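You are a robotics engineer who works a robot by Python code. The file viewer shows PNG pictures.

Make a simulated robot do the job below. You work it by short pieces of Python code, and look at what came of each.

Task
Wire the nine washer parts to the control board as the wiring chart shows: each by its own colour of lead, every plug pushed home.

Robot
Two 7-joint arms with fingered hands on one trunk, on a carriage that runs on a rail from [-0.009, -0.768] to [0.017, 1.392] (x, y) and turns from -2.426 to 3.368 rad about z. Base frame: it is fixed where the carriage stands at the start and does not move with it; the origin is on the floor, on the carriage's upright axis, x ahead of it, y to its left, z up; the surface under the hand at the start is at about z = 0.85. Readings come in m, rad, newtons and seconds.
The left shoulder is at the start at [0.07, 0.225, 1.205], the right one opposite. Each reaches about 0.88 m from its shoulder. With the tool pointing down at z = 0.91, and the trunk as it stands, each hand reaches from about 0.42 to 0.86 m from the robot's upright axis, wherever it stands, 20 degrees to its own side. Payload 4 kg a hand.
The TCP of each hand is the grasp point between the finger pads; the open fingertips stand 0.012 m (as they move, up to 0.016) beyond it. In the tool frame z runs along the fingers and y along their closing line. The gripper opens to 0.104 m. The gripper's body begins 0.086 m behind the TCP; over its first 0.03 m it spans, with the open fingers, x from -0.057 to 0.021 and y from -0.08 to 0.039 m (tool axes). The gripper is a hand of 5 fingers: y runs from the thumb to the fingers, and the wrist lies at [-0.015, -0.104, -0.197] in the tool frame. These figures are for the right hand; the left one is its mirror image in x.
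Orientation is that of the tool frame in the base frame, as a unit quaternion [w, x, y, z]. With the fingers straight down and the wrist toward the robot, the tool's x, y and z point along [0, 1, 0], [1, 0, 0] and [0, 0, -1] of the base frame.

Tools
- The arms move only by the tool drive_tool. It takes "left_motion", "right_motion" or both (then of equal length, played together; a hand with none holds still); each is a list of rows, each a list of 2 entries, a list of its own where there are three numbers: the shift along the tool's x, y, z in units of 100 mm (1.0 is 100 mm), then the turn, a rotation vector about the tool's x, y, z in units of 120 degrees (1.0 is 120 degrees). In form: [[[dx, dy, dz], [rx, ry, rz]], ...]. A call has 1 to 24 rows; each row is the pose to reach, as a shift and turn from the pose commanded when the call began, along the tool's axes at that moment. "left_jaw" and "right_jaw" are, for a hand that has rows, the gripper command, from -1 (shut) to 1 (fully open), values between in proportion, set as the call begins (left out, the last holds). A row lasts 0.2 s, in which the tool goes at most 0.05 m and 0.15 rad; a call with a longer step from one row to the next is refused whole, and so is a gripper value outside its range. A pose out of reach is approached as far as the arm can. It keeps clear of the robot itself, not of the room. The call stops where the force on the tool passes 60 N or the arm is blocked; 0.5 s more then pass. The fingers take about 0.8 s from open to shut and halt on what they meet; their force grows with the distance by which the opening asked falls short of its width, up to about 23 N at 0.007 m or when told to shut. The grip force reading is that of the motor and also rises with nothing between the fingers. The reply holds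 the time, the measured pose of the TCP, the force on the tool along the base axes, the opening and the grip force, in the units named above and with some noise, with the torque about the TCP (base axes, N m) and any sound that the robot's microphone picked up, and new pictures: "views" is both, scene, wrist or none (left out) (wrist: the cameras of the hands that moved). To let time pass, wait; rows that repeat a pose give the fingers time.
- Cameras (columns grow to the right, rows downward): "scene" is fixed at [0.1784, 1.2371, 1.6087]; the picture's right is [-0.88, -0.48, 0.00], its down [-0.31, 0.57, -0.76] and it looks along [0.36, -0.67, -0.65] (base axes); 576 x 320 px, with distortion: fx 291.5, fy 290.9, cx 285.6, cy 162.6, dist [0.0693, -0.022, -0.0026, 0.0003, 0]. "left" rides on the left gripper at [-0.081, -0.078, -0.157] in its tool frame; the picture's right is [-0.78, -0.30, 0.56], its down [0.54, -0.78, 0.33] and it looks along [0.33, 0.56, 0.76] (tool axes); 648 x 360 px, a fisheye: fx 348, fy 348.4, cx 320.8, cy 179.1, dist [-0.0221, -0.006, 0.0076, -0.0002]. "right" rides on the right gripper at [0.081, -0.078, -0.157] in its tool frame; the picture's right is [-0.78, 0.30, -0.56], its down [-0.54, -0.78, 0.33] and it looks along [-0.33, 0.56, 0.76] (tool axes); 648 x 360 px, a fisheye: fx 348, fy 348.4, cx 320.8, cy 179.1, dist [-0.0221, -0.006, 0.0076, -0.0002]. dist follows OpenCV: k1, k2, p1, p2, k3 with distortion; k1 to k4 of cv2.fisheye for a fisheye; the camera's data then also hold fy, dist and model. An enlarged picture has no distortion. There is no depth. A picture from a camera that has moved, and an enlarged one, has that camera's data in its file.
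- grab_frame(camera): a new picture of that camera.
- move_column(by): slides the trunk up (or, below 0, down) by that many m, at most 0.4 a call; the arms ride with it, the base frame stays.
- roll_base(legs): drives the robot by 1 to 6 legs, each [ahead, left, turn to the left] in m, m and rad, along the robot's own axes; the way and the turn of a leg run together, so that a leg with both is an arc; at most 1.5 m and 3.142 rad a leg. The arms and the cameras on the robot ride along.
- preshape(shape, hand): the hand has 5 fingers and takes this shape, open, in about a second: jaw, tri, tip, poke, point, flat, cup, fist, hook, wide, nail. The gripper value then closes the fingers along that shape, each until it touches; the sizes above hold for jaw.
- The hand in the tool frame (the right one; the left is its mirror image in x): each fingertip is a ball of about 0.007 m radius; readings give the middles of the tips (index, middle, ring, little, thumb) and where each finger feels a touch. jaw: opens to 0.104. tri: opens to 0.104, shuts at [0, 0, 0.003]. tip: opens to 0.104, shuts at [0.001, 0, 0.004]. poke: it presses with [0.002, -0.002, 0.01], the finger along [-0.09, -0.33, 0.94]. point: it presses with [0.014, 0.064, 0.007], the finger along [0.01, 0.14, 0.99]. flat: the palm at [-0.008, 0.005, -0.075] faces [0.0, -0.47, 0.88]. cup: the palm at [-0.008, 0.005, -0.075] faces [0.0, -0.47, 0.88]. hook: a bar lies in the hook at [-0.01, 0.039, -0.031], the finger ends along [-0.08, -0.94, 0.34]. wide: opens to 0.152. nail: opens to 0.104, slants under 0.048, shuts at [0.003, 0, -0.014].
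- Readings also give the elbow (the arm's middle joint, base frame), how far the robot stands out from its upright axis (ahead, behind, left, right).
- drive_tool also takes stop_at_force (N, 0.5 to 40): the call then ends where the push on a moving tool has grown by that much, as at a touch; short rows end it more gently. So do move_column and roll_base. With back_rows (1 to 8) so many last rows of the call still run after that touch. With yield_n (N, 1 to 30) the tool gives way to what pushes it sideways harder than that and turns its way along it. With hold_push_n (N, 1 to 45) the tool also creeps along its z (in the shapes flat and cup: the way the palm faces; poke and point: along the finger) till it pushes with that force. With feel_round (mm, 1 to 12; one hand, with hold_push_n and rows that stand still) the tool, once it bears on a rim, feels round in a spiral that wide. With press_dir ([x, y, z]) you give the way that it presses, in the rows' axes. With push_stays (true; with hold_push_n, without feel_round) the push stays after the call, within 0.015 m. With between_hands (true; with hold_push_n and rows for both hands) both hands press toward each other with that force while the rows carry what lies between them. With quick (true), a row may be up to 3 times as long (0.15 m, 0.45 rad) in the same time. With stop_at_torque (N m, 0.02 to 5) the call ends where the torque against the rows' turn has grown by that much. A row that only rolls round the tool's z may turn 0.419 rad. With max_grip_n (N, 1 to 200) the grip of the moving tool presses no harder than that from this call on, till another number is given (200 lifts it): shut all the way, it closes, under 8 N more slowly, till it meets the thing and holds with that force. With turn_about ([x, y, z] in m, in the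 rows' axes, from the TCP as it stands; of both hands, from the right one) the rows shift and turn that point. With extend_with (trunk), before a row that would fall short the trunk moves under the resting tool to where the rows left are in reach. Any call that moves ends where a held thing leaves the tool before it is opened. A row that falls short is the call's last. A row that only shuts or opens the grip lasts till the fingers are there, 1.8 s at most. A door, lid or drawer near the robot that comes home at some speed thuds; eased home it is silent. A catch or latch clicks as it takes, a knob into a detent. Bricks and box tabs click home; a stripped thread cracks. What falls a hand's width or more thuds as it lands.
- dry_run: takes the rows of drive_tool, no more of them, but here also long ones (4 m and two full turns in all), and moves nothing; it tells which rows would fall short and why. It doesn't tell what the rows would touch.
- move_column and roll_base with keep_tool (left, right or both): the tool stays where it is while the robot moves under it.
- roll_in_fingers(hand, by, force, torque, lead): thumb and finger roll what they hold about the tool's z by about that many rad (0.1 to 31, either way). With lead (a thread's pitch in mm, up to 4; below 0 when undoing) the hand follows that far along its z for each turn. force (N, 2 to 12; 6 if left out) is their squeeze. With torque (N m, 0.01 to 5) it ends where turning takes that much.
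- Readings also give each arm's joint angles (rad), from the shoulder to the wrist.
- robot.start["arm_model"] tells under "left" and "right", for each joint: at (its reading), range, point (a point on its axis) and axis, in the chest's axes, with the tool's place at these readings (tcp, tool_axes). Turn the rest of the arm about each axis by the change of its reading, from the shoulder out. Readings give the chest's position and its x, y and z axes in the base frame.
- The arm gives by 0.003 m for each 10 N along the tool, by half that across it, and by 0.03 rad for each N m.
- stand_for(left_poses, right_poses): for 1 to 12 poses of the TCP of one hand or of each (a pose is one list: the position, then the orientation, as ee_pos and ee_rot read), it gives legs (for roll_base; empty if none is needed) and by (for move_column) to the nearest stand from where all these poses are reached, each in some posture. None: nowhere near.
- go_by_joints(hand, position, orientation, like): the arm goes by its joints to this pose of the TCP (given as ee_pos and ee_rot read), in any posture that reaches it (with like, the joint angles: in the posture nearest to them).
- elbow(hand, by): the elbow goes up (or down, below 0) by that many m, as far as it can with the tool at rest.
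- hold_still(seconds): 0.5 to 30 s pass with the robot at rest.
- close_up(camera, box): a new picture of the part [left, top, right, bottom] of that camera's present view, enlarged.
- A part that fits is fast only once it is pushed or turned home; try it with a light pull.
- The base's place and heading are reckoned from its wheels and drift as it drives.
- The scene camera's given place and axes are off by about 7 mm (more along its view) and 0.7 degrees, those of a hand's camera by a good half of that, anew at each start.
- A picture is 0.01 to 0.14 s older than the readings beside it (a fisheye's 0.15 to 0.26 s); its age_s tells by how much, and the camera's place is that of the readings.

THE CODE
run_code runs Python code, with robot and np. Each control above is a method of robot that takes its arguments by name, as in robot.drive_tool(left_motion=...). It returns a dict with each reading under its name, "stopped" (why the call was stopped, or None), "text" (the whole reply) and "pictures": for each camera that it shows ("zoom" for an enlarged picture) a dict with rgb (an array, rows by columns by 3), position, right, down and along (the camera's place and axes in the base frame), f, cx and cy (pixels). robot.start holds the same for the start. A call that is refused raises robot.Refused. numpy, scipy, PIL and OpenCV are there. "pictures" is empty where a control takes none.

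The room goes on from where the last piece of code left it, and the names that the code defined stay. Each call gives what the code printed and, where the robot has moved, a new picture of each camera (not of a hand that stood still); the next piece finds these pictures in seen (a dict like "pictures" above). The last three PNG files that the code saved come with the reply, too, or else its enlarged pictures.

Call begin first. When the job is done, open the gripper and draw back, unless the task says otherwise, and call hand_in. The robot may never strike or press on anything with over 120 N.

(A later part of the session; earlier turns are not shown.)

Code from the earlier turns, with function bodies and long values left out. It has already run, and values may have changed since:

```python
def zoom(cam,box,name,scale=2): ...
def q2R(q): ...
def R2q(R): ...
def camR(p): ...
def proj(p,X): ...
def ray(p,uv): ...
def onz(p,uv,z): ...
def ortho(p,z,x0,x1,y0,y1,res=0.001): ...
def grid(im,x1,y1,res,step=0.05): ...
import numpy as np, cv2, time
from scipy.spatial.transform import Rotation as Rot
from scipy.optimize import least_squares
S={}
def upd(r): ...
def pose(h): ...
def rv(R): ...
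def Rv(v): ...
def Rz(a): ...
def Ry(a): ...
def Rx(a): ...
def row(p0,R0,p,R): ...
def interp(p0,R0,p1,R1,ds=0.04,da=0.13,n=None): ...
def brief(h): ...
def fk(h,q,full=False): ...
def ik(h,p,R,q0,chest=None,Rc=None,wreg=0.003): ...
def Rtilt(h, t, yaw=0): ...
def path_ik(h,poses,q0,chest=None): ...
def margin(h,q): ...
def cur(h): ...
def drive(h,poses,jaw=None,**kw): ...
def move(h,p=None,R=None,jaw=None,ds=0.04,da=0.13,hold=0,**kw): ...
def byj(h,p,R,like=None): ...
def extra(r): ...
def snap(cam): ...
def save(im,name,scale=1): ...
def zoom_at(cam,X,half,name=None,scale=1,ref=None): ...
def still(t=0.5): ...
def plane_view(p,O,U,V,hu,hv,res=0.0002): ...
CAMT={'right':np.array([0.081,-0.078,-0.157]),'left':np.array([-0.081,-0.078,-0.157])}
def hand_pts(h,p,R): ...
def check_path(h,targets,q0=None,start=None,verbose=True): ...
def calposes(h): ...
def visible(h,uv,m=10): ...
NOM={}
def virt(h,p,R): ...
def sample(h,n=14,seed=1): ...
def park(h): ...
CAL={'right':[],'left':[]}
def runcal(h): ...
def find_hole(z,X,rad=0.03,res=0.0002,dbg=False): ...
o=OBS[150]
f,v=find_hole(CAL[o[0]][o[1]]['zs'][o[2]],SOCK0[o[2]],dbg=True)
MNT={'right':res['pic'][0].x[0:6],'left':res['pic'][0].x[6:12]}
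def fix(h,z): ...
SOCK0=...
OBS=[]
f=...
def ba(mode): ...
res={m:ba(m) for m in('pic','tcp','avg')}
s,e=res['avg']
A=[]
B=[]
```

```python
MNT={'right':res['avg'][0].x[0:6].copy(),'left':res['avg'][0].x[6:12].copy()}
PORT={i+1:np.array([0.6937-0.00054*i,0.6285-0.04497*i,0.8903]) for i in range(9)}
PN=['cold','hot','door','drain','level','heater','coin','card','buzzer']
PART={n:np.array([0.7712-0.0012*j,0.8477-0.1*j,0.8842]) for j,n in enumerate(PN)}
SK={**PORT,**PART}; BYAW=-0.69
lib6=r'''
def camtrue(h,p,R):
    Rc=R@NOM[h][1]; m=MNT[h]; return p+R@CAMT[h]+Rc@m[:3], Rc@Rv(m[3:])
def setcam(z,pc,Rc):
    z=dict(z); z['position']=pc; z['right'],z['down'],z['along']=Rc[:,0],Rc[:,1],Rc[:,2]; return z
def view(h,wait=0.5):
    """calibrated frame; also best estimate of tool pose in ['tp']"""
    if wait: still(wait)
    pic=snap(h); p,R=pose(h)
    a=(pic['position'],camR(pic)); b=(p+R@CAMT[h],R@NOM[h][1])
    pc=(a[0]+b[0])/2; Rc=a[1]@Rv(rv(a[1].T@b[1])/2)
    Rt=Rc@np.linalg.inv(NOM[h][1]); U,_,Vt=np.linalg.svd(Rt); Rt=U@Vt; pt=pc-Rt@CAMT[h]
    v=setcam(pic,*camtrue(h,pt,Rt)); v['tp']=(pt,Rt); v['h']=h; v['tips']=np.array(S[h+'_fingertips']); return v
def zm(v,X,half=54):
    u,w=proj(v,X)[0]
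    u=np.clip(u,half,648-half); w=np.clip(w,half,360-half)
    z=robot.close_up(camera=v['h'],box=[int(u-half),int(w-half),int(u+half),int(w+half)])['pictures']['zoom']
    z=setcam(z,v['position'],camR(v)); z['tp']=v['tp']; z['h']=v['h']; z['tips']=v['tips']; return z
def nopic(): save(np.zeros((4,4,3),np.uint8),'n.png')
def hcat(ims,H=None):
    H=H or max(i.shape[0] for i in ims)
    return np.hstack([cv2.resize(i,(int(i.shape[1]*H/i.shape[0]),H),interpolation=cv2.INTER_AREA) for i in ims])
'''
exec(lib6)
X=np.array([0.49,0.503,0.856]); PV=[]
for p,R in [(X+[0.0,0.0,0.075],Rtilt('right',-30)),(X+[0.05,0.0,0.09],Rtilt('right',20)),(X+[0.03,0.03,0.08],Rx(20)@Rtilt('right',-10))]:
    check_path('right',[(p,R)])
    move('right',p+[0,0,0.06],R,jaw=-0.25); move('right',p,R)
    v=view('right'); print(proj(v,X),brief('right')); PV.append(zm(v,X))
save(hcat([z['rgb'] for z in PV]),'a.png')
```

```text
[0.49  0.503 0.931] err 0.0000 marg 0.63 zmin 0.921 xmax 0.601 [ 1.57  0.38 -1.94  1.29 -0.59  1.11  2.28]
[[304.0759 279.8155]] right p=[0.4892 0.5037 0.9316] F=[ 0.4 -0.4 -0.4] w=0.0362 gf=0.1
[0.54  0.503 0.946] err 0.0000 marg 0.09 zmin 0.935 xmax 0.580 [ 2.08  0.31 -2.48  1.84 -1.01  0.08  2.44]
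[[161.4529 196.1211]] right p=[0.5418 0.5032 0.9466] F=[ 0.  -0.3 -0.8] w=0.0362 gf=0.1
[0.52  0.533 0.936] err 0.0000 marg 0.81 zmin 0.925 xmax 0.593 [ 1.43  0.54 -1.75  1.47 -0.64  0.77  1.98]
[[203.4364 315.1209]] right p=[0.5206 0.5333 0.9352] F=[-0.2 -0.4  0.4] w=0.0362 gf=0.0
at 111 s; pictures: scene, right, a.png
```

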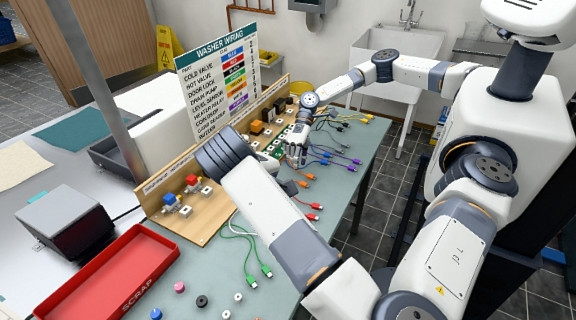

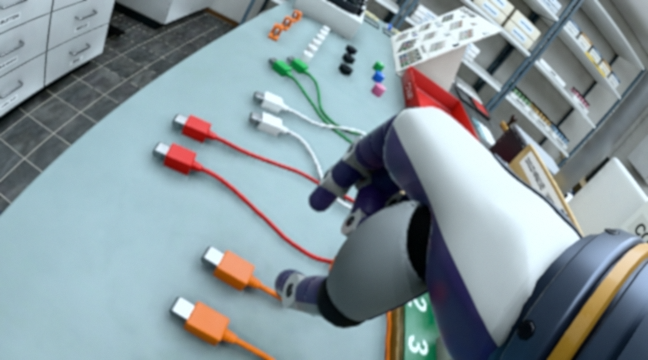

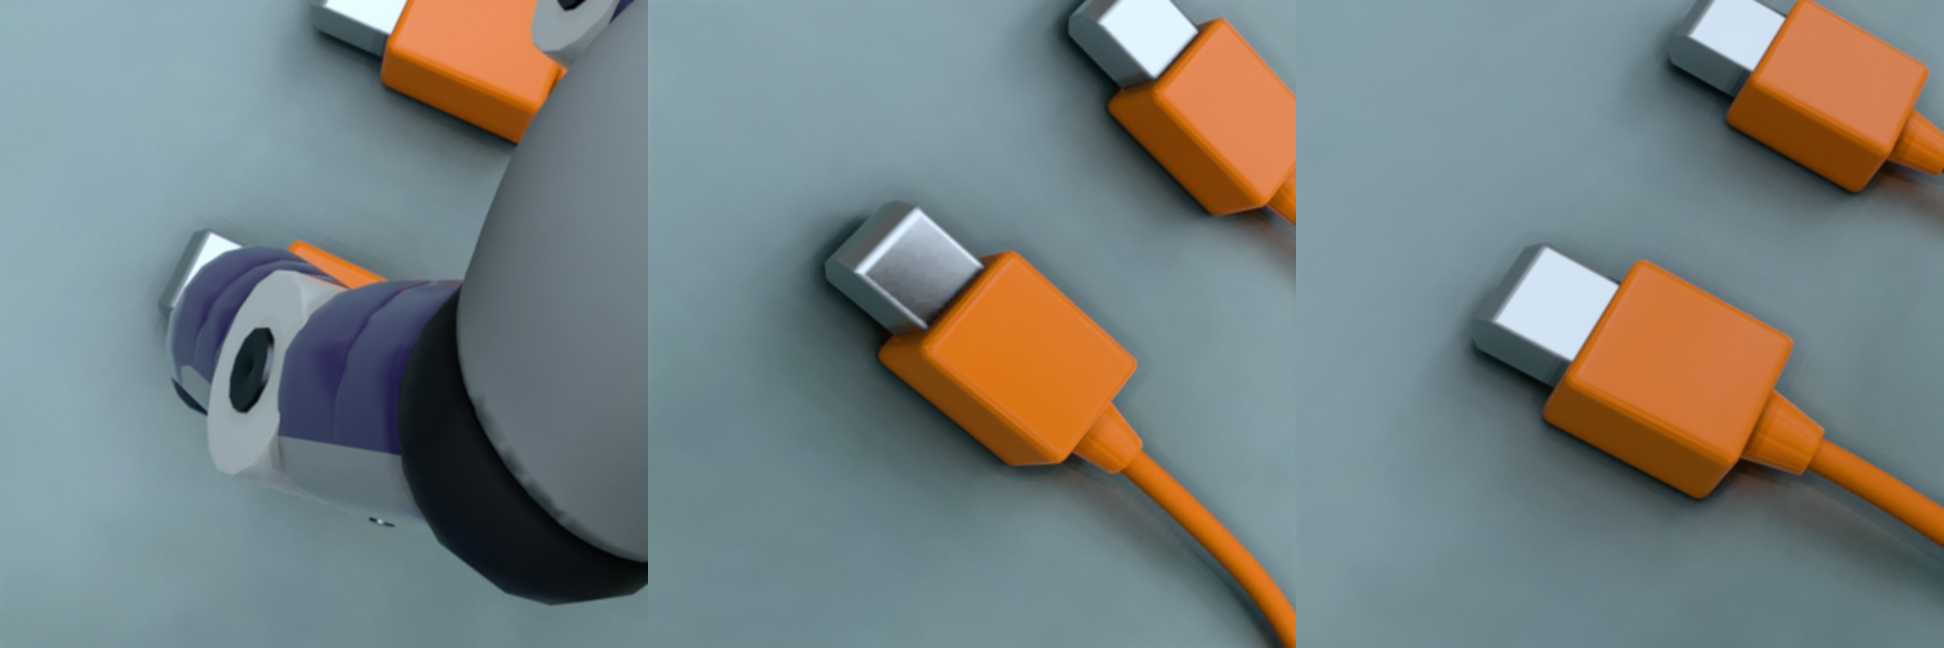

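```python
def tri(obs):
    A=np.zeros((3,3)); b=np.zeros(3)
    for z,uv in obs:
        d=ray(z,[uv])[0]; M=np.eye(3)-np.outer(d,d); A+=M; b+=M@z['position']
    X=np.linalg.solve(A,b); return X
c2=dict(tfn=(922,349),tff=(1012,251),tbf=(1138,364),tbn=(1060,463),bfn=(878,356),bbn=(1010,465),mfn=(862,275),mff=(920,208),mbn=(925,331),mbf=(984,267),rel=(1134,460))
c3=dict(tfn=(1570,393),tff=(1642,259),tbf=(1793,339),tbn=(1730,471),bfn=(1542,416),bbn=(1703,500),mfn=(1496,320),mff=(1546,245),mbn=(1570,360),mbf=(1620,283),rel=(1815,452))
for k in c2:
    print(k,tri([(PV[1],(c2[k][0]-648,c2[k][1])),(PV[2],(c3[k][0]-1296,c3[k][1]))])*1000)
ims=[]
for z in PV[1:]:
    v=plane_view(z,[0.49,0.503,0.862],[0,-1,0],[-1,0,0],0.03,0.03,0.0001)
    for i in range(0,600,50): cv2.line(v,(i,0),(i,600),(0,255,0) if i==300 else (90,140,90),1); cv2.line(v,(0,i),(600,i),(0,255,0) if i==300 else (90,140,90),1)
    ims.append(v)
save(hcat(ims),'a.png')
```

```text
tfn [483.5164 492.6623 854.7782]
tff [483.6013 508.3822 860.6757]
tbf [506.3218 506.0522 861.348 ]
tbn [505.545  489.2922 859.0281]
bfn [481.8377 491.1799 848.1784]
bbn [505.5182 489.6402 845.8628]
mfn [470.9445 494.6642 860.2464]
mff [471.787  506.3189 858.6166]
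mbn [481.2685 493.8147 859.3837]
mbf [482.4967 505.099  859.0368]
rel [515.4976 496.1794 856.4996]
at 111 s; pictures: a.png
```

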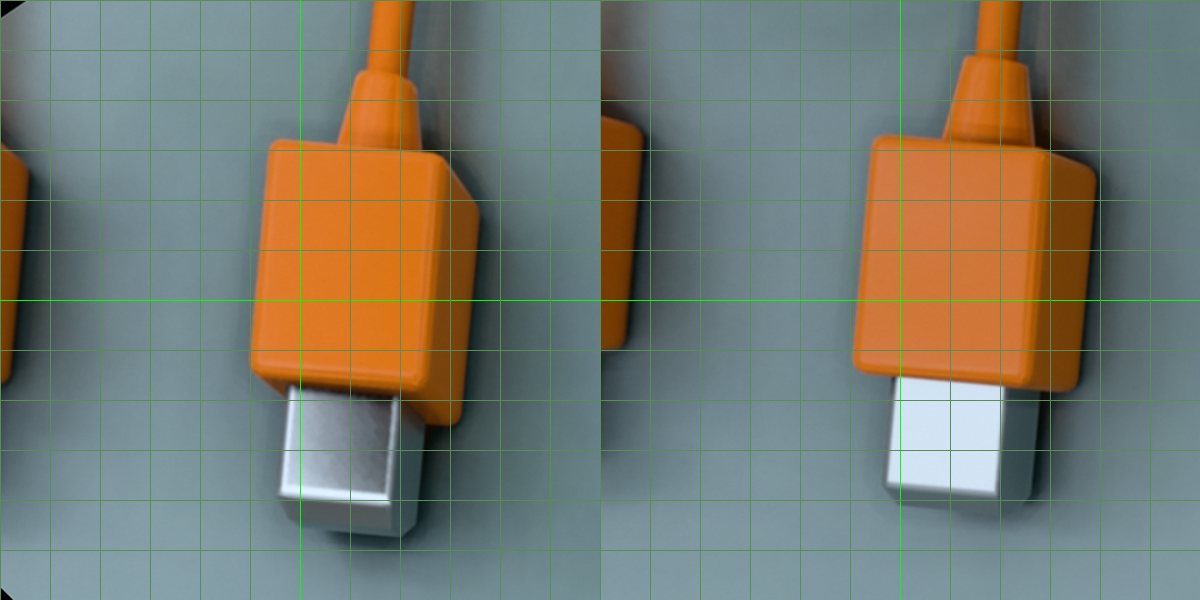

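```python
lib7=r'''
from scipy.ndimage import map_coordinates
BOXES=[(np.array([-12,-9,-6.])*1e-3,np.array([12,9,6.])*1e-3,0.0010),(np.array([12,-6,-4.])*1e-3,np.array([23,6,4.])*1e-3,0.0003)]
def _edges():
    E=[]
    for bi,(lo,hi,r) in enumerate(BOXES):
        for ax in range(3):
            o=[a for a in range(3) if a!=ax]
            for s1 in(-1,1):
                for s2 in(-1,1):
                    if bi==1 and ax!=0 and s1==-1: continue
                    n1=np.zeros(3); n1[o[0]]=s1; n2=np.zeros(3); n2[o[1]]=s2
                    for t in np.arange(lo[ax]+0.0015,hi[ax]-0.0010,0.001):
                        P=np.zeros(3); P[ax]=t
                        P[o[0]]=(hi if s1>0 else lo)[o[0]]; P[o[1]]=(hi if s2>0 else lo)[o[1]]
                        T=np.zeros(3); T[ax]=1; E.append((P,T,n1,n2,r,bi))
    return [np.array([e[i] for e in E]) for i in range(6)]
EP,ET,EN1,EN2,ER,EB=_edges()
def plug_edges(c):
    """c: camera in plug frame -> points, tangents, weights"""
    V=c-EP; V/=np.linalg.norm(V,axis=1)[:,None]
    a=(V*EN1).sum(1); b=(V*EN2).sum(1); vis=(a>0)|(b>0); sil=(a>0)!=(b>0)
    N=np.cross(ET,V); N/=np.linalg.norm(N,axis=1)[:,None]+1e-9; M=(EN1+EN2)/np.sqrt(2)
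    N*=np.sign((N*M).sum(1))[:,None]; N[~sil]=M[~sil]
    P=EP-(EN1+EN2)*ER[:,None]+N*ER[:,None]
    fr=(EB==1)&(EP[:,0]>0.0229)&sil&(EN1[:,0]>0); P[fr,0]+=0.0003
    for bi,(lo,hi,r) in enumerate(BOXES+[(np.array([-21,-3.5,-3.5])*1e-3,np.array([-12,3.5,3.5])*1e-3,0)]):
        with np.errstate(all='ignore'):
            t1=(lo-EP)/V; t2=(hi-EP)/V
        tn=np.minimum(t1,t2).max(1); tf=np.maximum(t1,t2).min(1)
        vis&=~((EB!=bi)&(tf>np.maximum(tn,0)+1e-5))
    w=np.where(sil,1.0,0.5)*np.where(EB==1,1.3,1.0)
    return P[vis],ET[vis],w[vis]
def occl(z,Xw,spheres):
    ok=np.ones(len(Xw),bool); c=z['position']; D=Xw-c; L=np.linalg.norm(D,axis=1); D=D/L[:,None]
    for C,r in spheres:
        t=D@(C-c); d2=((C-c)**2).sum()-t*t; ok&=~((d2<r*r)&(t-np.sqrt(np.maximum(r*r-d2,0))<L))
    return ok
def fit_plug(zs,p,R,sig,spheres=(),iters=12,n=500,prior=0.0,seed=0):
    """sig: 6 start sigmas (m, deg) along/about the plug's axes"""
    rng=np.random.default_rng(seed); sig0=np.array(sig,float)*[1,1,1,np.pi/180,np.pi/180,np.pi/180]; mu=np.zeros(6); C=np.diag(sig0**2)
    G={}
    def grads(i,s):
        if (i,s) not in G:
            f=cv2.GaussianBlur(np.sqrt(zs[i]['rgb'].astype(np.float32)+8)*14,(0,0),s)
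            gx=cv2.Sobel(f,cv2.CV_32F,1,0)/8*s; gy=cv2.Sobel(f,cv2.CV_32F,0,1)/8*s
            G[i,s]=np.dstack([(gx*gx).sum(2),(gx*gy).sum(2),(gy*gy).sum(2)])
        return G[i,s]
    for it in range(iters):
        s=[8,8,6,6,4,4,3,3,2,2,1.5,1.5][min(11,it*12//iters)]
        xs=rng.multivariate_normal(mu,C,n*(4 if it==0 else 1)); xs[0]=mu
        Rs=R@Rot.from_rotvec(xs[:,3:]).as_matrix(); ps=p+xs[:,:3]@R.T; sc=np.zeros(len(xs)); ws=0
        for i,z in enumerate(zs):
            P,T,w=plug_edges(Rs[0].T@(z['position']-ps[0])); ok=occl(z,ps[0]+P@Rs[0].T,spheres); P,T,w=P[ok],T[ok],w[ok]
            if len(P)==0: continue
            X=np.einsum('nij,mj->nmi',Rs,P)+ps[:,None]; X2=X+np.einsum('nij,mj->nmi',Rs,T)*1e-3
            uv=proj(z,X.reshape(-1,3)); t=proj(z,X2.reshape(-1,3))-uv; t/=np.linalg.norm(t,axis=1)[:,None]+1e-9
            g=cv2.remap(grads(i,s),uv[:,0].reshape(len(xs),-1).astype(np.float32),uv[:,1].reshape(len(xs),-1).astype(np.float32),cv2.INTER_LINEAR).reshape(-1,3)
            nx,ny=-t[:,1],t[:,0]; gn=g[:,0]*nx*nx+2*g[:,1]*nx*ny+g[:,2]*ny*ny; gt=g[:,0]+g[:,2]-gn
            m=np.sqrt(np.maximum(gn-3*gt,0)); sc+=((m/(m+12)).reshape(len(xs),-1)*w).sum(1); ws+=w.sum()
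        sc/=ws; raw=sc.copy(); sc=sc-prior*((xs/np.maximum(sig0,1e-9))**2).sum(1)
        ix=np.argsort(-sc)[:max(12,n//16)]; mu=xs[ix].mean(0); d=xs[ix]-mu; C=d.T@d/len(ix)*1.6+np.diag((sig0*0.015)**2)
    return p+R@mu[:3],R@Rv(mu[3:]),raw[ix].mean()
def draw_plug(z,p,R,spheres=(),im=None,col=(255,0,255)):
    im=z['rgb'].copy() if im is None else im
    P,T,w=plug_edges(R.T@(z['position']-p)); X=p+P@R.T; X=X[occl(z,X,spheres)]
    for u,v in proj(z,X): cv2.circle(im,(int(round(u)),int(round(v))),1,col,-1)
    return im
ZT=0.850
def Rflat(yaw): return Rz(180+yaw)      # tip toward the robot at yaw 0
def yaw_of(R): return (np.degrees(np.arctan2(R[1,0],R[0,0]))+360)%360-180
'''
exec(lib7)
t0=time.time(); ims=[]
for z in PV[1:]:
    p,R,sc=fit_plug([z],np.array([0.49,0.503,0.856]),Rflat(0),[0.004,0.004,0,0,0,8]); print(p,yaw_of(R),sc); ims.append(draw_plug(z,p,R))
p,R,sc=fit_plug(PV[1:],p,R,[0.001,0.001,0.002,1,1,1]); print(p,yaw_of(R),R[:,2],sc,time.time()-t0)
save(hcat(ims),'a.png')
```

```text
[0.4935 0.4982 0.856 ] -4.965429273243672 0.4602801602066121
[0.4939 0.4979 0.856 ] -4.7204981093750575 0.5238898356820548
[0.4943 0.4988 0.8542] -5.400208907456999 [-0.0286  0.047   0.9985] 0.4987053521279474 3.087496042251587
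at 111 s; pictures: a.png
```

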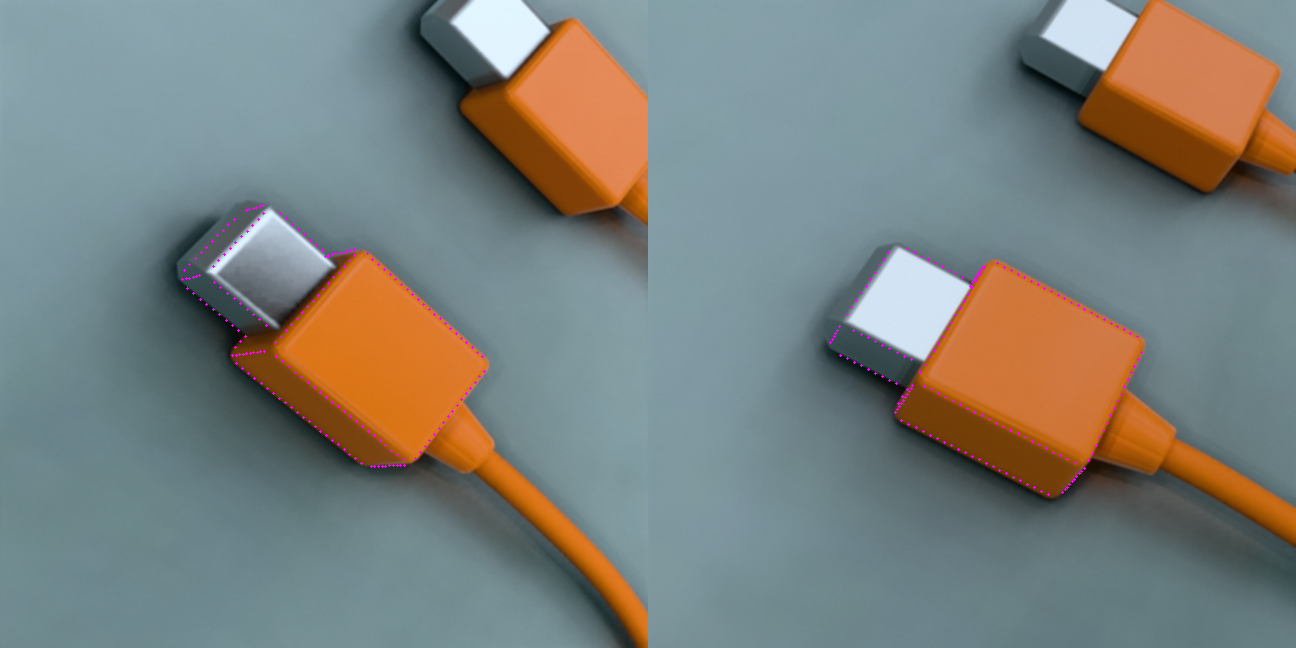

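```python
def setdims(L=24,W=18,T=12,l=11,w=12,t=8):
    global BOXES,EP,ET,EN1,EN2,ER,EB
    BOXES=[(np.array([-L,-W,-T])*5e-4,np.array([L,W,T])*5e-4,0.0010),(np.array([L/2,-w/2,-t/2])*1e-3,np.array([L/2+l,w/2,t/2])*1e-3,0.0003)]
    EP,ET,EN1,EN2,ER,EB=_edges()
pp={1:np.array([0.4935,0.4982,0.856]),2:np.array([0.4939,0.4979,0.856])}
for kw in [{},dict(T=13),dict(T=14),dict(T=13,W=17.5),dict(T=13,W=18.5),dict(T=13,L=23),dict(T=13,L=25),dict(T=13,w=11),dict(T=13,w=11.5),dict(T=13,t=7),dict(T=13,t=9),dict(T=13,l=10),dict(T=13,l=12)]:
    setdims(**kw); out=[]
    for i in(1,2):
        p,R,sc=fit_plug([PV[i]],pp[i],Rflat(-4.8),[0.0007,0.0007,0.001,0,0,1],n=250); out+= [sc,p[2]]
    print(kw,np.round(out,4))
save(hcat([PV[1]['rgb'][170:370,150:350],PV[2]['rgb'][210:410,150:350]],600),'a.png')
```

```text
{} [0.4536 0.8548 0.5091 0.8551]
{'T': 13} [0.4755 0.8554 0.5638 0.8543]
{'T': 14} [0.4587 0.8551 0.5854 0.8533]
{'T': 13, 'W': 17.5} [0.4507 0.8545 0.5243 0.8558]
{'T': 13, 'W': 18.5} [0.4585 0.8539 0.5735 0.8529]
{'T': 13, 'L': 23} [0.453  0.8554 0.495  0.8584]
{'T': 13, 'L': 25} [0.4598 0.8538 0.4817 0.8535]
{'T': 13, 'w': 11} [0.483  0.8565 0.5514 0.8548]
{'T': 13, 'w': 11.5} [0.4961 0.856  0.5846 0.8553]
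{'T': 13, 't': 7} [0.4862 0.8546 0.5767 0.8559]
{'T': 13, 't': 9} [0.4447 0.8548 0.5309 0.8541]
{'T': 13, 'l': 10} [0.4442 0.8556 0.5197 0.857 ]
{'T': 13, 'l': 12} [0.4828 0.8545 0.5089 0.8538]
at 111 s; pictures: a.png
```

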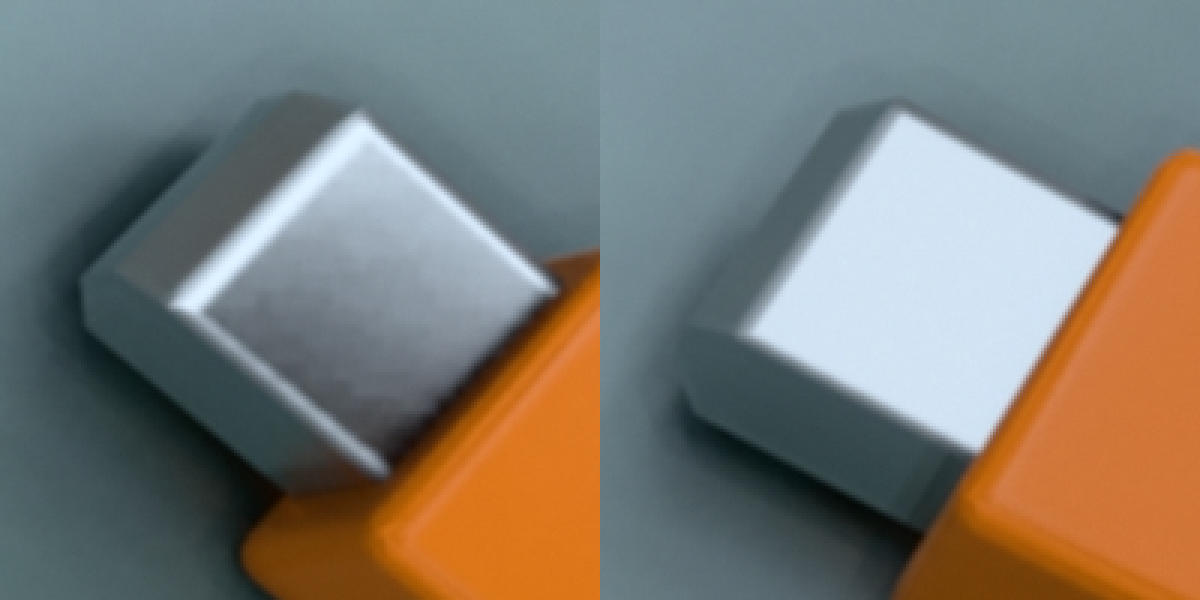

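```python
setdims(T=13.4,w=11.5,t=7.6,l=11.4)
ZP=0.8557
lib8=r'''
PIN=np.array([0.0,-0.0006,0.0033])
def settle(h,p,R,tol=0.0007,n=2,rot=True):
    """go to (p,R) as the averaged readings see it"""
    for i in range(n+1):
        v=view(h); pt,Rt=v['tp']; e=p-pt; w=rv(R@Rt.T)
        if i==n or (np.linalg.norm(e)<tol and np.linalg.norm(w)<0.008): break
        pc,Rc=cur(h); move(h,pc+e,Rv(w)@Rc if rot else Rc)
    return v,e
def locate(h,x,y,yaw=0,sig=0.004,sa=8,v=None):
    v=v or view(h); X=np.array([x,y,ZP]); z=zm(v,X,60)
    p,R,sc=fit_plug([z],X,Rflat(yaw),[sig,sig,0,0,0,sa])
    p,R,sc=fit_plug([z],p,R,[0.0006,0.0006,0,0,0,1],n=200)
    print('plug',p,'yaw %.1f score %.2f'%(yaw_of(R),sc),'px',proj(v,p)[0].round(),visible(h,proj(v,p),20))
    return p,R,sc,draw_plug(z,p,R)
def pick_pose(h,pp,Rp,tilt=35,back=0.003):
    R=Rtilt(h,-tilt,yaw_of(Rp)); pin=pp-Rp[:,0]*back+[0,0,0.0012]
    return pin-R@PIN,R
def descend(h,pp,Rp,tilt=35,back=0.003,jaw=-0.37):
    p,R=pick_pose(h,pp,Rp,tilt,back)
    move(h,p+[0,0,0.05],R,jaw=jaw); move(h,p+[0,0,0.018],R)
    v,e=settle(h,p+[0,0,0.018],R,n=1); pc,Rc=cur(h)
    r=move(h,pc+e-[0,0,0.018],Rc,ds=0.005,stop_at_force=4,hold=2)
    v=view(h); print('at pick, off',(v['tp'][0]-p)*1000,brief(h),S.get(h+'_mean force'),extra(r))
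    return v
'''
exec(lib8)
pp,Rp,sc,im=locate('right',0.494,0.498,-5,sig=0.002,sa=3)
v=descend('right',pp,Rp)
z=zm(v,pp,70); save(hcat([im,draw_plug(z,pp,Rp)]),'a.png')
```

```text
plug [0.494  0.4982 0.8557] yaw -4.9 score 0.57 px [207. 324.] [ True]
STOPPED: stopped in row 5 (right hand): the force on the tool changed by as much as was asked; the commanded pose now lies on the row's line, as far along as the tool got
at pick, off [ 0.2596 -1.5598  2.9497] right p=[0.4987 0.4974 0.8631] F=[-0.5  0.3  0.1] w=0.0319 gf=0.1 [-0.04, 0.08, 0.86] right_touch: [-, -, -, -, [-0.0041, -0.0261, 0.011]] | stopped in row 5 (right hand): the force on the tool changed by as much as was asked; the commanded pose now lies on the row's line, as far along as the tool got
at 118 s; pictures: scene, right, a.png
```

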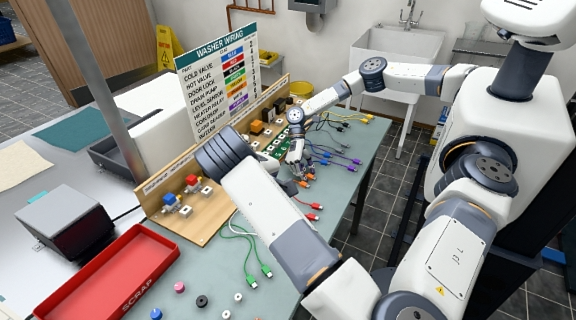

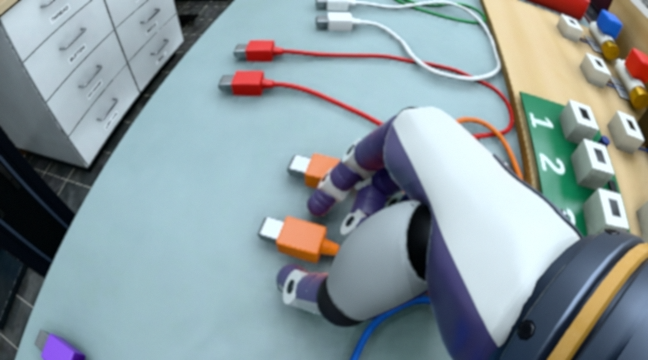

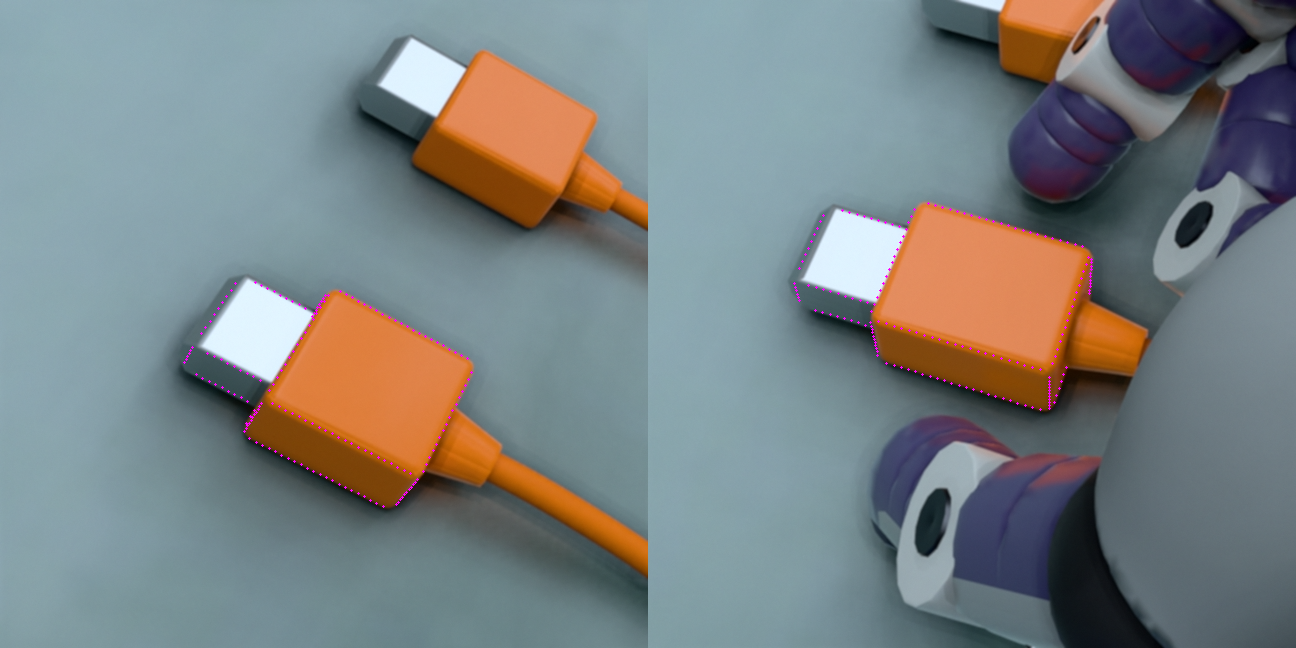

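```python
lib9=r'''
def spheres(z):
    p,R=z['tp']; T=z['tips']; s=1 if z['h']=='right' else -1
    out=[(p+R@T[0],0.0078),(p+R@T[4],0.0088)]
    for k in(1,2,3,4):
        out.append((p+R@(T[4]+k*np.array([0,-0.0035,-0.005])),0.0098))
        out.append((p+R@(T[0]+k*np.array([0.0005*s,0.003,-0.005])),0.008))
    out.append((p+R@np.array([0.002*s,-0.036,-0.045]),0.017))
    return out
INH={}
def inhand(h,sig=(0.0012,0.0004,0.0012,1.5,4,1.5),v=None,prior=0.004,wait=0.5):
    v=v or view(h,wait); pt,Rt=v['tp']; a,B=INH[h]
    z=zm(v,pt+Rt@(a+B[:,0]*0.005),54); sp=spheres(z)
    p,R,sc=fit_plug([z],pt+Rt@a,Rt@B,sig,sp,prior=prior)
    a2,B2=Rt.T@(p-pt),Rt.T@R; d=np.degrees(rv(B.T@B2))
    print(h,'in hand',a2*1000,'X',B2[:,0].round(3),'angle %.1f'%np.degrees(np.arctan2(abs(B2[0,0]),B2[2,0])),'change mm',(B.T@(a2-a)*1000).round(1),'deg',d.round(1),'score %.2f'%sc)
    INH[h]=(a2,B2); return v,draw_plug(z,p,R,sp)
'''
exec(lib9)
pt,Rt=v['tp']; INH['right']=(Rt.T@(pp-pt),Rt.T@Rp); print(INH['right'])
pc,Rc=cur('right')
r=move('right',pc+[0,0.001,0.0002],Rc,jaw=-1,hold=4); print(brief('right'),extra(r),S['right_fingertips'])
_,im1=inhand('right')
r=move('right',cur('right')[0]+[0,0,0.04],ds=0.01); print(brief('right'),extra(r))
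_,im2=inhand('right')
save(hcat([im1,im2]),'a.png')
```

```text
(array([0.0004, 0.0009, 0.0087]), array([[ 0.8186, -0.0041,  0.5744],
       [-0.0071, -1.    ,  0.003 ],
       [ 0.5744, -0.0066, -0.8186]]))
right p=[0.4974 0.4982 0.8631] F=[-0.9 -0.1  0. ] w=0.0151 gf=9.6 right_touch: [[0.0012, 0.0083, 0.0029], -, -, -, [-0.0003, -0.009, 0.0029]] [[0.0014, 0.0135, 0.0031], [-0.0092, -0.0022, -0.0521], [-0.0248, -0.0072, -0.0601], [-0.0364, -0.0081, -0.0666], [-0.0002, -0.0155, 0.0028]]
right in hand [-0.6078  0.7903  8.6621] X [ 0.811 -0.028  0.584] angle 54.3 change mm [-0.8  0.1 -0.6] deg [0.9 0.7 1.2] score 0.58
right p=[0.4989 0.5    0.9032] F=[ 0.1  0.3 -0.5] w=0.0157 gf=9.9 right_touch: [[0.0012, 0.0092, 0.0029], -, -, -, [0.0003, -0.0089, 0.0024]]
right in hand [-0.6166  0.9697  8.7924] X [ 0.819 -0.035  0.572] angle 55.1 change mm [ 0.1 -0.2 -0.1] deg [ 0.2 -0.8  0.4] score 0.55
at 122 s; pictures: scene, right, a.png
```

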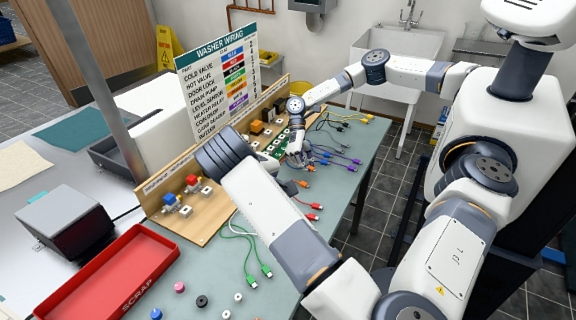

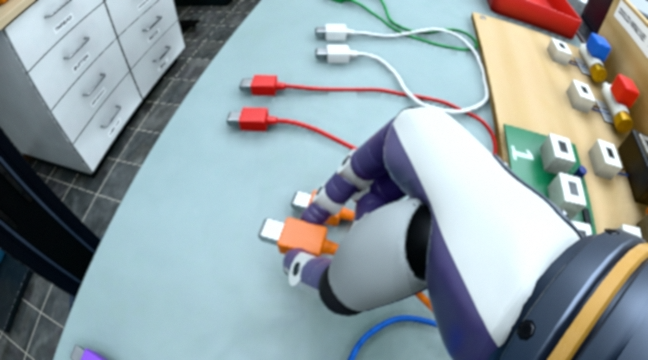

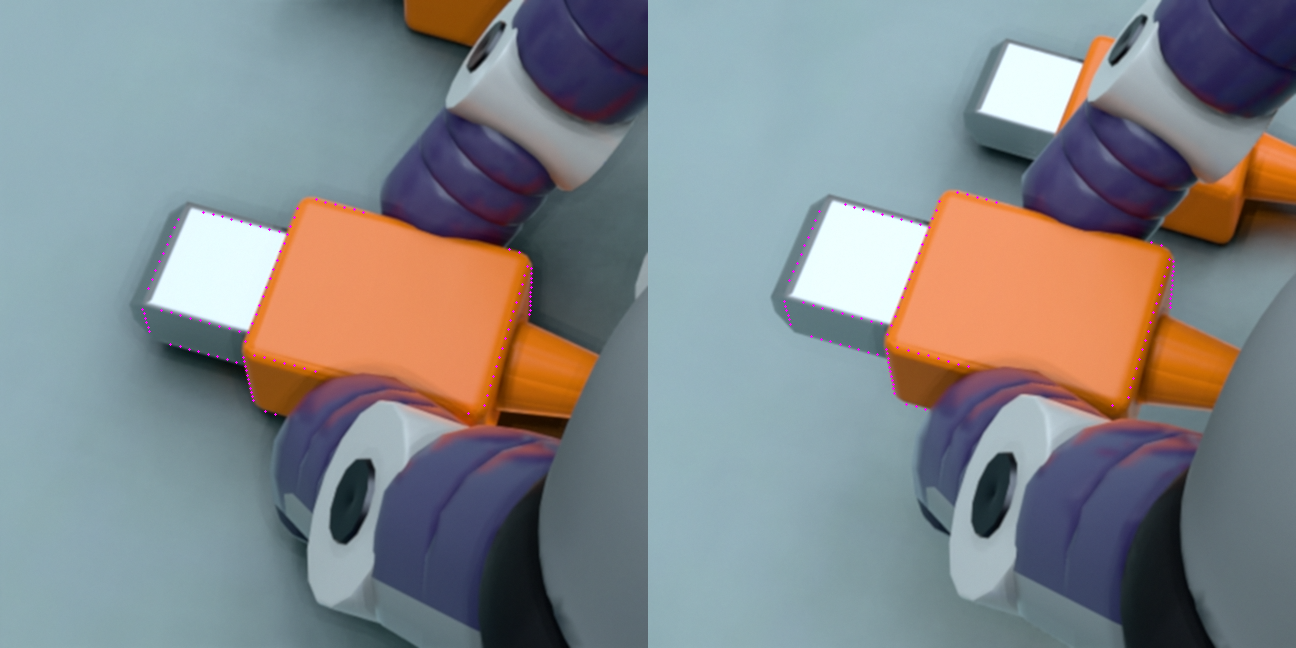

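```python
lib10=r'''
def Rins(h):
    # plug frame when plugged in: X down, Z toward the robot
    return Rz(BYAW)@np.array([[0,0,-1],[0,-1,0],[-1,0,0.]])
def tool_for(h,pp,Rp):
    a,B=INH[h]; R=Rp@B.T; return pp-R@a,R
'''
exec(lib10)
print(np.linalg.det(Rins('right')),Ry(-90)@Rflat(0))
move('right',[0.52,0.47,0.97],ds=0.02)
p,R=tool_for('right',np.array([0.60,0.44,0.99]),Rins('right')); check_path('right',[(p,R)])
r=move('right',p,R,ds=0.02,da=0.1); print(brief('right'),S['right_joint angles'],extra(r))
v1,im1=inhand('right')
pl=np.array([0.68,0.56,1.0]); Rl=Rx(-40)@Rtilt('left',0); check_path('left',[(pl,Rl)])
print(proj(virt('left',pl,Rl),[0.60,0.44,0.99]),virt('left',pl,Rl)['position'])
save(im1,'a.png')
```

```text
1.0 [[-0. -0. -1.]
 [ 0. -1.  0.]
 [-1. -0.  0.]]
[0.5925 0.4388 0.9945] err 0.0000 marg 0.03 zmin 0.988 xmax 0.602 [ 1.37  0.86 -1.63  2.04 -2.63  0.53  2.97]
right p=[0.5912 0.4387 0.9956] F=[-0.3 -0.3 -0.3] w=0.0160 gf=10.2 [1.422, 0.86, -1.684, 2.051, -2.658, 0.517, 3.028] right_touch: [[0.0015, 0.0089, 0.0029], -, -, -, [0.0008, -0.0091, 0.0034]]
right in hand [1.128  0.9675 8.7524] X [ 0.845 -0.04   0.533] angle 57.7 change mm [ 1.4 -0.   1. ] deg [-0.3 -2.6  0.3] score 0.40
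[0.68 0.56 1.  ] err 0.0000 marg 0.68 zmin 0.991 xmax 0.738 [ 1.3   0.39 -1.36  0.72 -0.44  1.24  1.52]
[[424.1895 120.7931]] [0.5998 0.7213 1.0684]
at 129 s; pictures: scene, right, a.png
```

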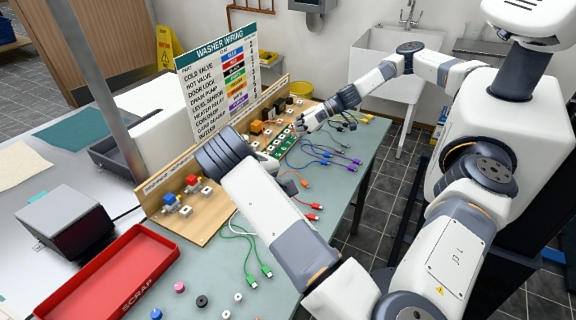

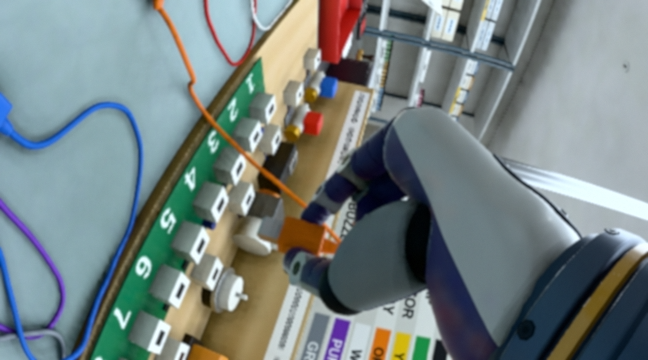

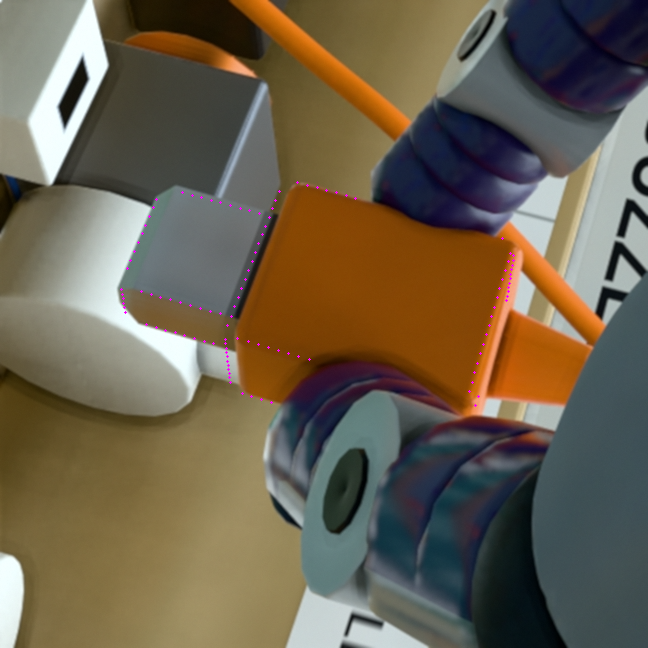

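```python
lib11=r'''
from scipy.spatial import ConvexHull
def build_model(L=24,W=18,T=13.4,l=11.4,w=11.5,t=7.6,c=2.5,w2=10.6,t2=3.2):
    global BOXES,EP,ET,EN1,EN2,ER,EB
    BOXES=[(np.array([-L,-W,-T])*5e-4,np.array([L,W,T])*5e-4,0.0010),(np.array([L/2,-w/2,-t/2])*1e-3,np.array([L/2+l,w/2,t/2])*1e-3,0.0003)]
    sq=[(1,1),(-1,1),(-1,-1),(1,-1)]
    ring=lambda x,a,b:np.array([[x,s1*a/2,s2*b/2] for s1,s2 in sq])*1e-3
    E=[]
    def solid(rings,bi,r,skip0):
        def fn(k,i):
            if k<0: return np.array([-1.,0,0])
            if k>=len(rings)-1: return np.array([1.,0,0])
            A,B,C=rings[k][i%4],rings[k][(i+1)%4],rings[k+1][i%4]; n=np.cross(B-A,C-A); n/=np.linalg.norm(n)
            return n*np.sign(n[1:]@(A+B)[1:])
        def add(A,B,n1,n2,m):
            d=np.linalg.norm(B-A); k=max(1,int((d-2*m)/0.001)+1)
            for s in (np.linspace(m,d-m,k) if k>1 else [d/2]): E.append((A+(B-A)*s/d,(B-A)/d,n1,n2,r,bi))
        m=0.0015 if bi==0 else 0.0007
        for k in range(len(rings)):
            for i in range(4):
                if not(skip0 and k==0): add(rings[k][i],rings[k][(i+1)%4],fn(k-1,i),fn(k,i),m)
                if k<len(rings)-1: add(rings[k][i],rings[k+1][i],fn(k,i-1),fn(k,i),m)
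    solid([ring(-L/2,W,T),ring(L/2,W,T)],0,0.001,False)
    solid([ring(L/2,w,t),ring(L/2+l,w,t),ring(L/2+l+c,w2,t2)],1,0.0,True)
    EP,ET,EN1,EN2,ER,EB=[np.array([e[i] for e in E]) for i in range(6)]
def plug_edges(c):
    V=c-EP; V/=np.linalg.norm(V,axis=1)[:,None]
    a=(V*EN1).sum(1); b=(V*EN2).sum(1); vis=(a>0)|(b>0); sil=(a>0)!=(b>0)
    N=np.cross(ET,V); N/=np.linalg.norm(N,axis=1)[:,None]+1e-9; M=(EN1+EN2)/np.sqrt(2)
    N*=np.sign((N*M).sum(1))[:,None]; N[~sil]=M[~sil]
    P=EP-(EN1+EN2)*ER[:,None]+N*ER[:,None]
    for bi,(lo,hi,r) in enumerate(BOXES+[(np.array([-21,-3.5,-3.5])*1e-3,np.array([-12,3.5,3.5])*1e-3,0)]):
        with np.errstate(all='ignore'):
            t1=(lo-EP)/V; t2=(hi-EP)/V
        tn=np.minimum(t1,t2).max(1); tf=np.maximum(t1,t2).min(1)
        vis&=~((EB!=bi)&(tf>np.maximum(tn,0)+1e-5))
    w=np.where(sil,1.0,0.5)
    return P[vis],ET[vis],w[vis]
'''
exec(lib11); build_model()
r=upd(robot.elbow(hand='right',by=-0.07)); print(S['right_joint angles'],S['right_elbow'],brief('right'))
move('left',pl+[-0.1,0.1,0.06],Rl); move('left',pl,Rl)
INH['right']=(np.array([-0.0005,0.001,0.0088]),INH['right'][1])
v1,im1=inhand('right')
v2=view('left',0); pt,Rt=v1['tp']; a,B=INH['right']; pw,Rw=pt+Rt@a,Rt@B
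z2=zm(v2,pw,54); im2=draw_plug(z2,pw,Rw,spheres(v1))
for t in v1['tips'][[0,4]]:
    u,w=proj(z2,pt+Rt@t)[0]; cv2.circle(im2,(int(u),int(w)),3,(0,255,0),-1)
save(hcat([im1,im2]),'a.png')
```

```text
[1.086, 0.84, -1.286, 2.046, -2.487, 0.639, 2.667] [0.2903, 0.0449, 1.0978] right p=[0.591  0.439  0.9961] F=[-0.4  0.   0.5] w=0.0160 gf=10.1
right in hand [0.0942 1.504  9.2367] X [ 0.838 -0.019  0.545] angle 57.0 change mm [ 0.7 -0.5 -0. ] deg [ 1.1  0.7 -1.2] score 0.44
at 134 s; pictures: scene, left, a.png
```

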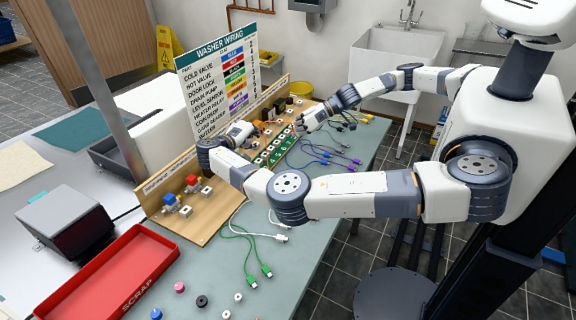

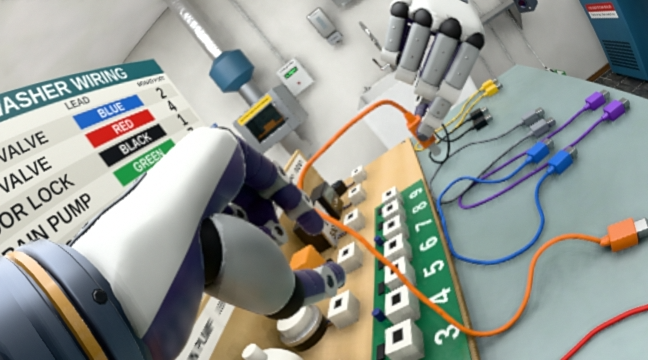

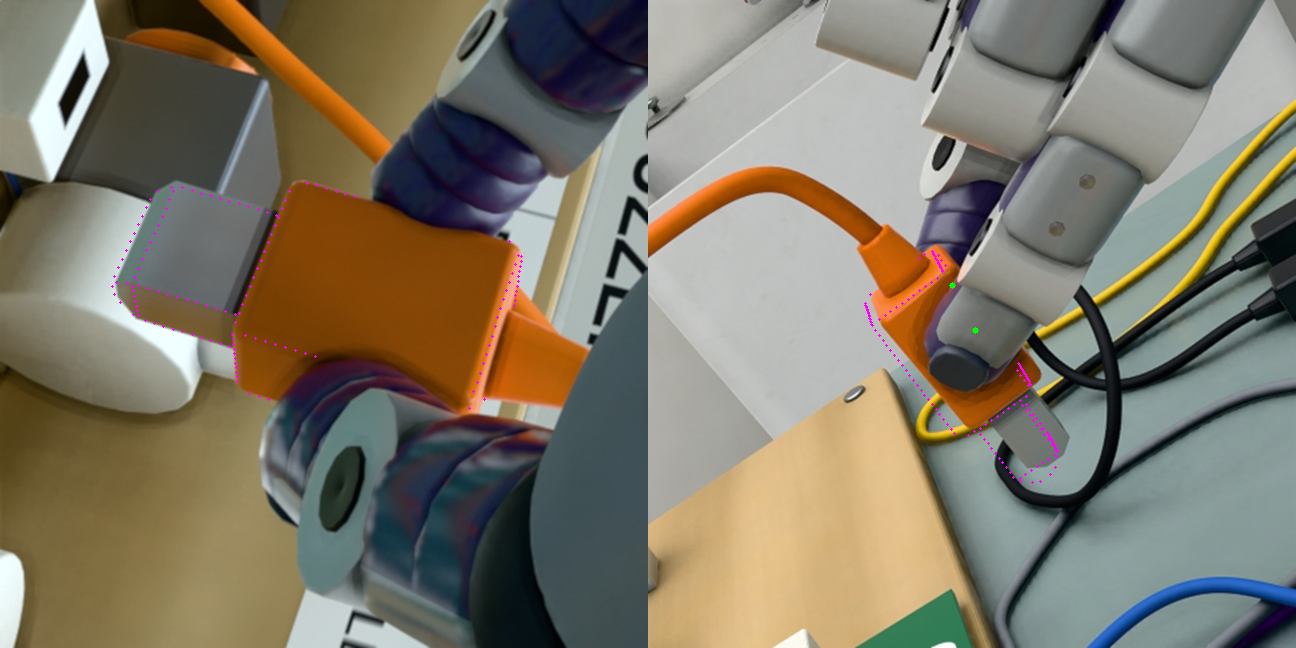

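```python
z1=zm(v1,pw,54); sp=spheres(v1)
p,R,sc=fit_plug([z1,z2],pw,Rw,[0.0015,0.0015,0.002,2,3,2],sp,iters=20,n=700)
print(Rt.T@(p-pt)*1000,(Rt.T@R).round(3),sc,np.degrees(rv(R@Rins('right').T)))
print(v1['tips'][[0,4]],S['right_touch'] if 'right_touch' in S else '')
save(hcat([draw_plug(z1,p,R,sp),draw_plug(z2,p,R,sp)]),'a.png')
```

```text
[0.8725 1.1605 7.6183] [[ 0.856 -0.024  0.516]
 [-0.05  -0.998  0.037]
 [ 0.514 -0.057 -0.856]] 0.4396195966827781 [-1.0298  3.9978 -0.6295]
[[ 0.0011  0.0129  0.0042]
 [ 0.0004 -0.0133  0.0023]] [[0.0004, 0.009, 0.0028], None, None, None, [0.0, -0.0087, 0.0026]]
at 134 s; pictures: a.png
```

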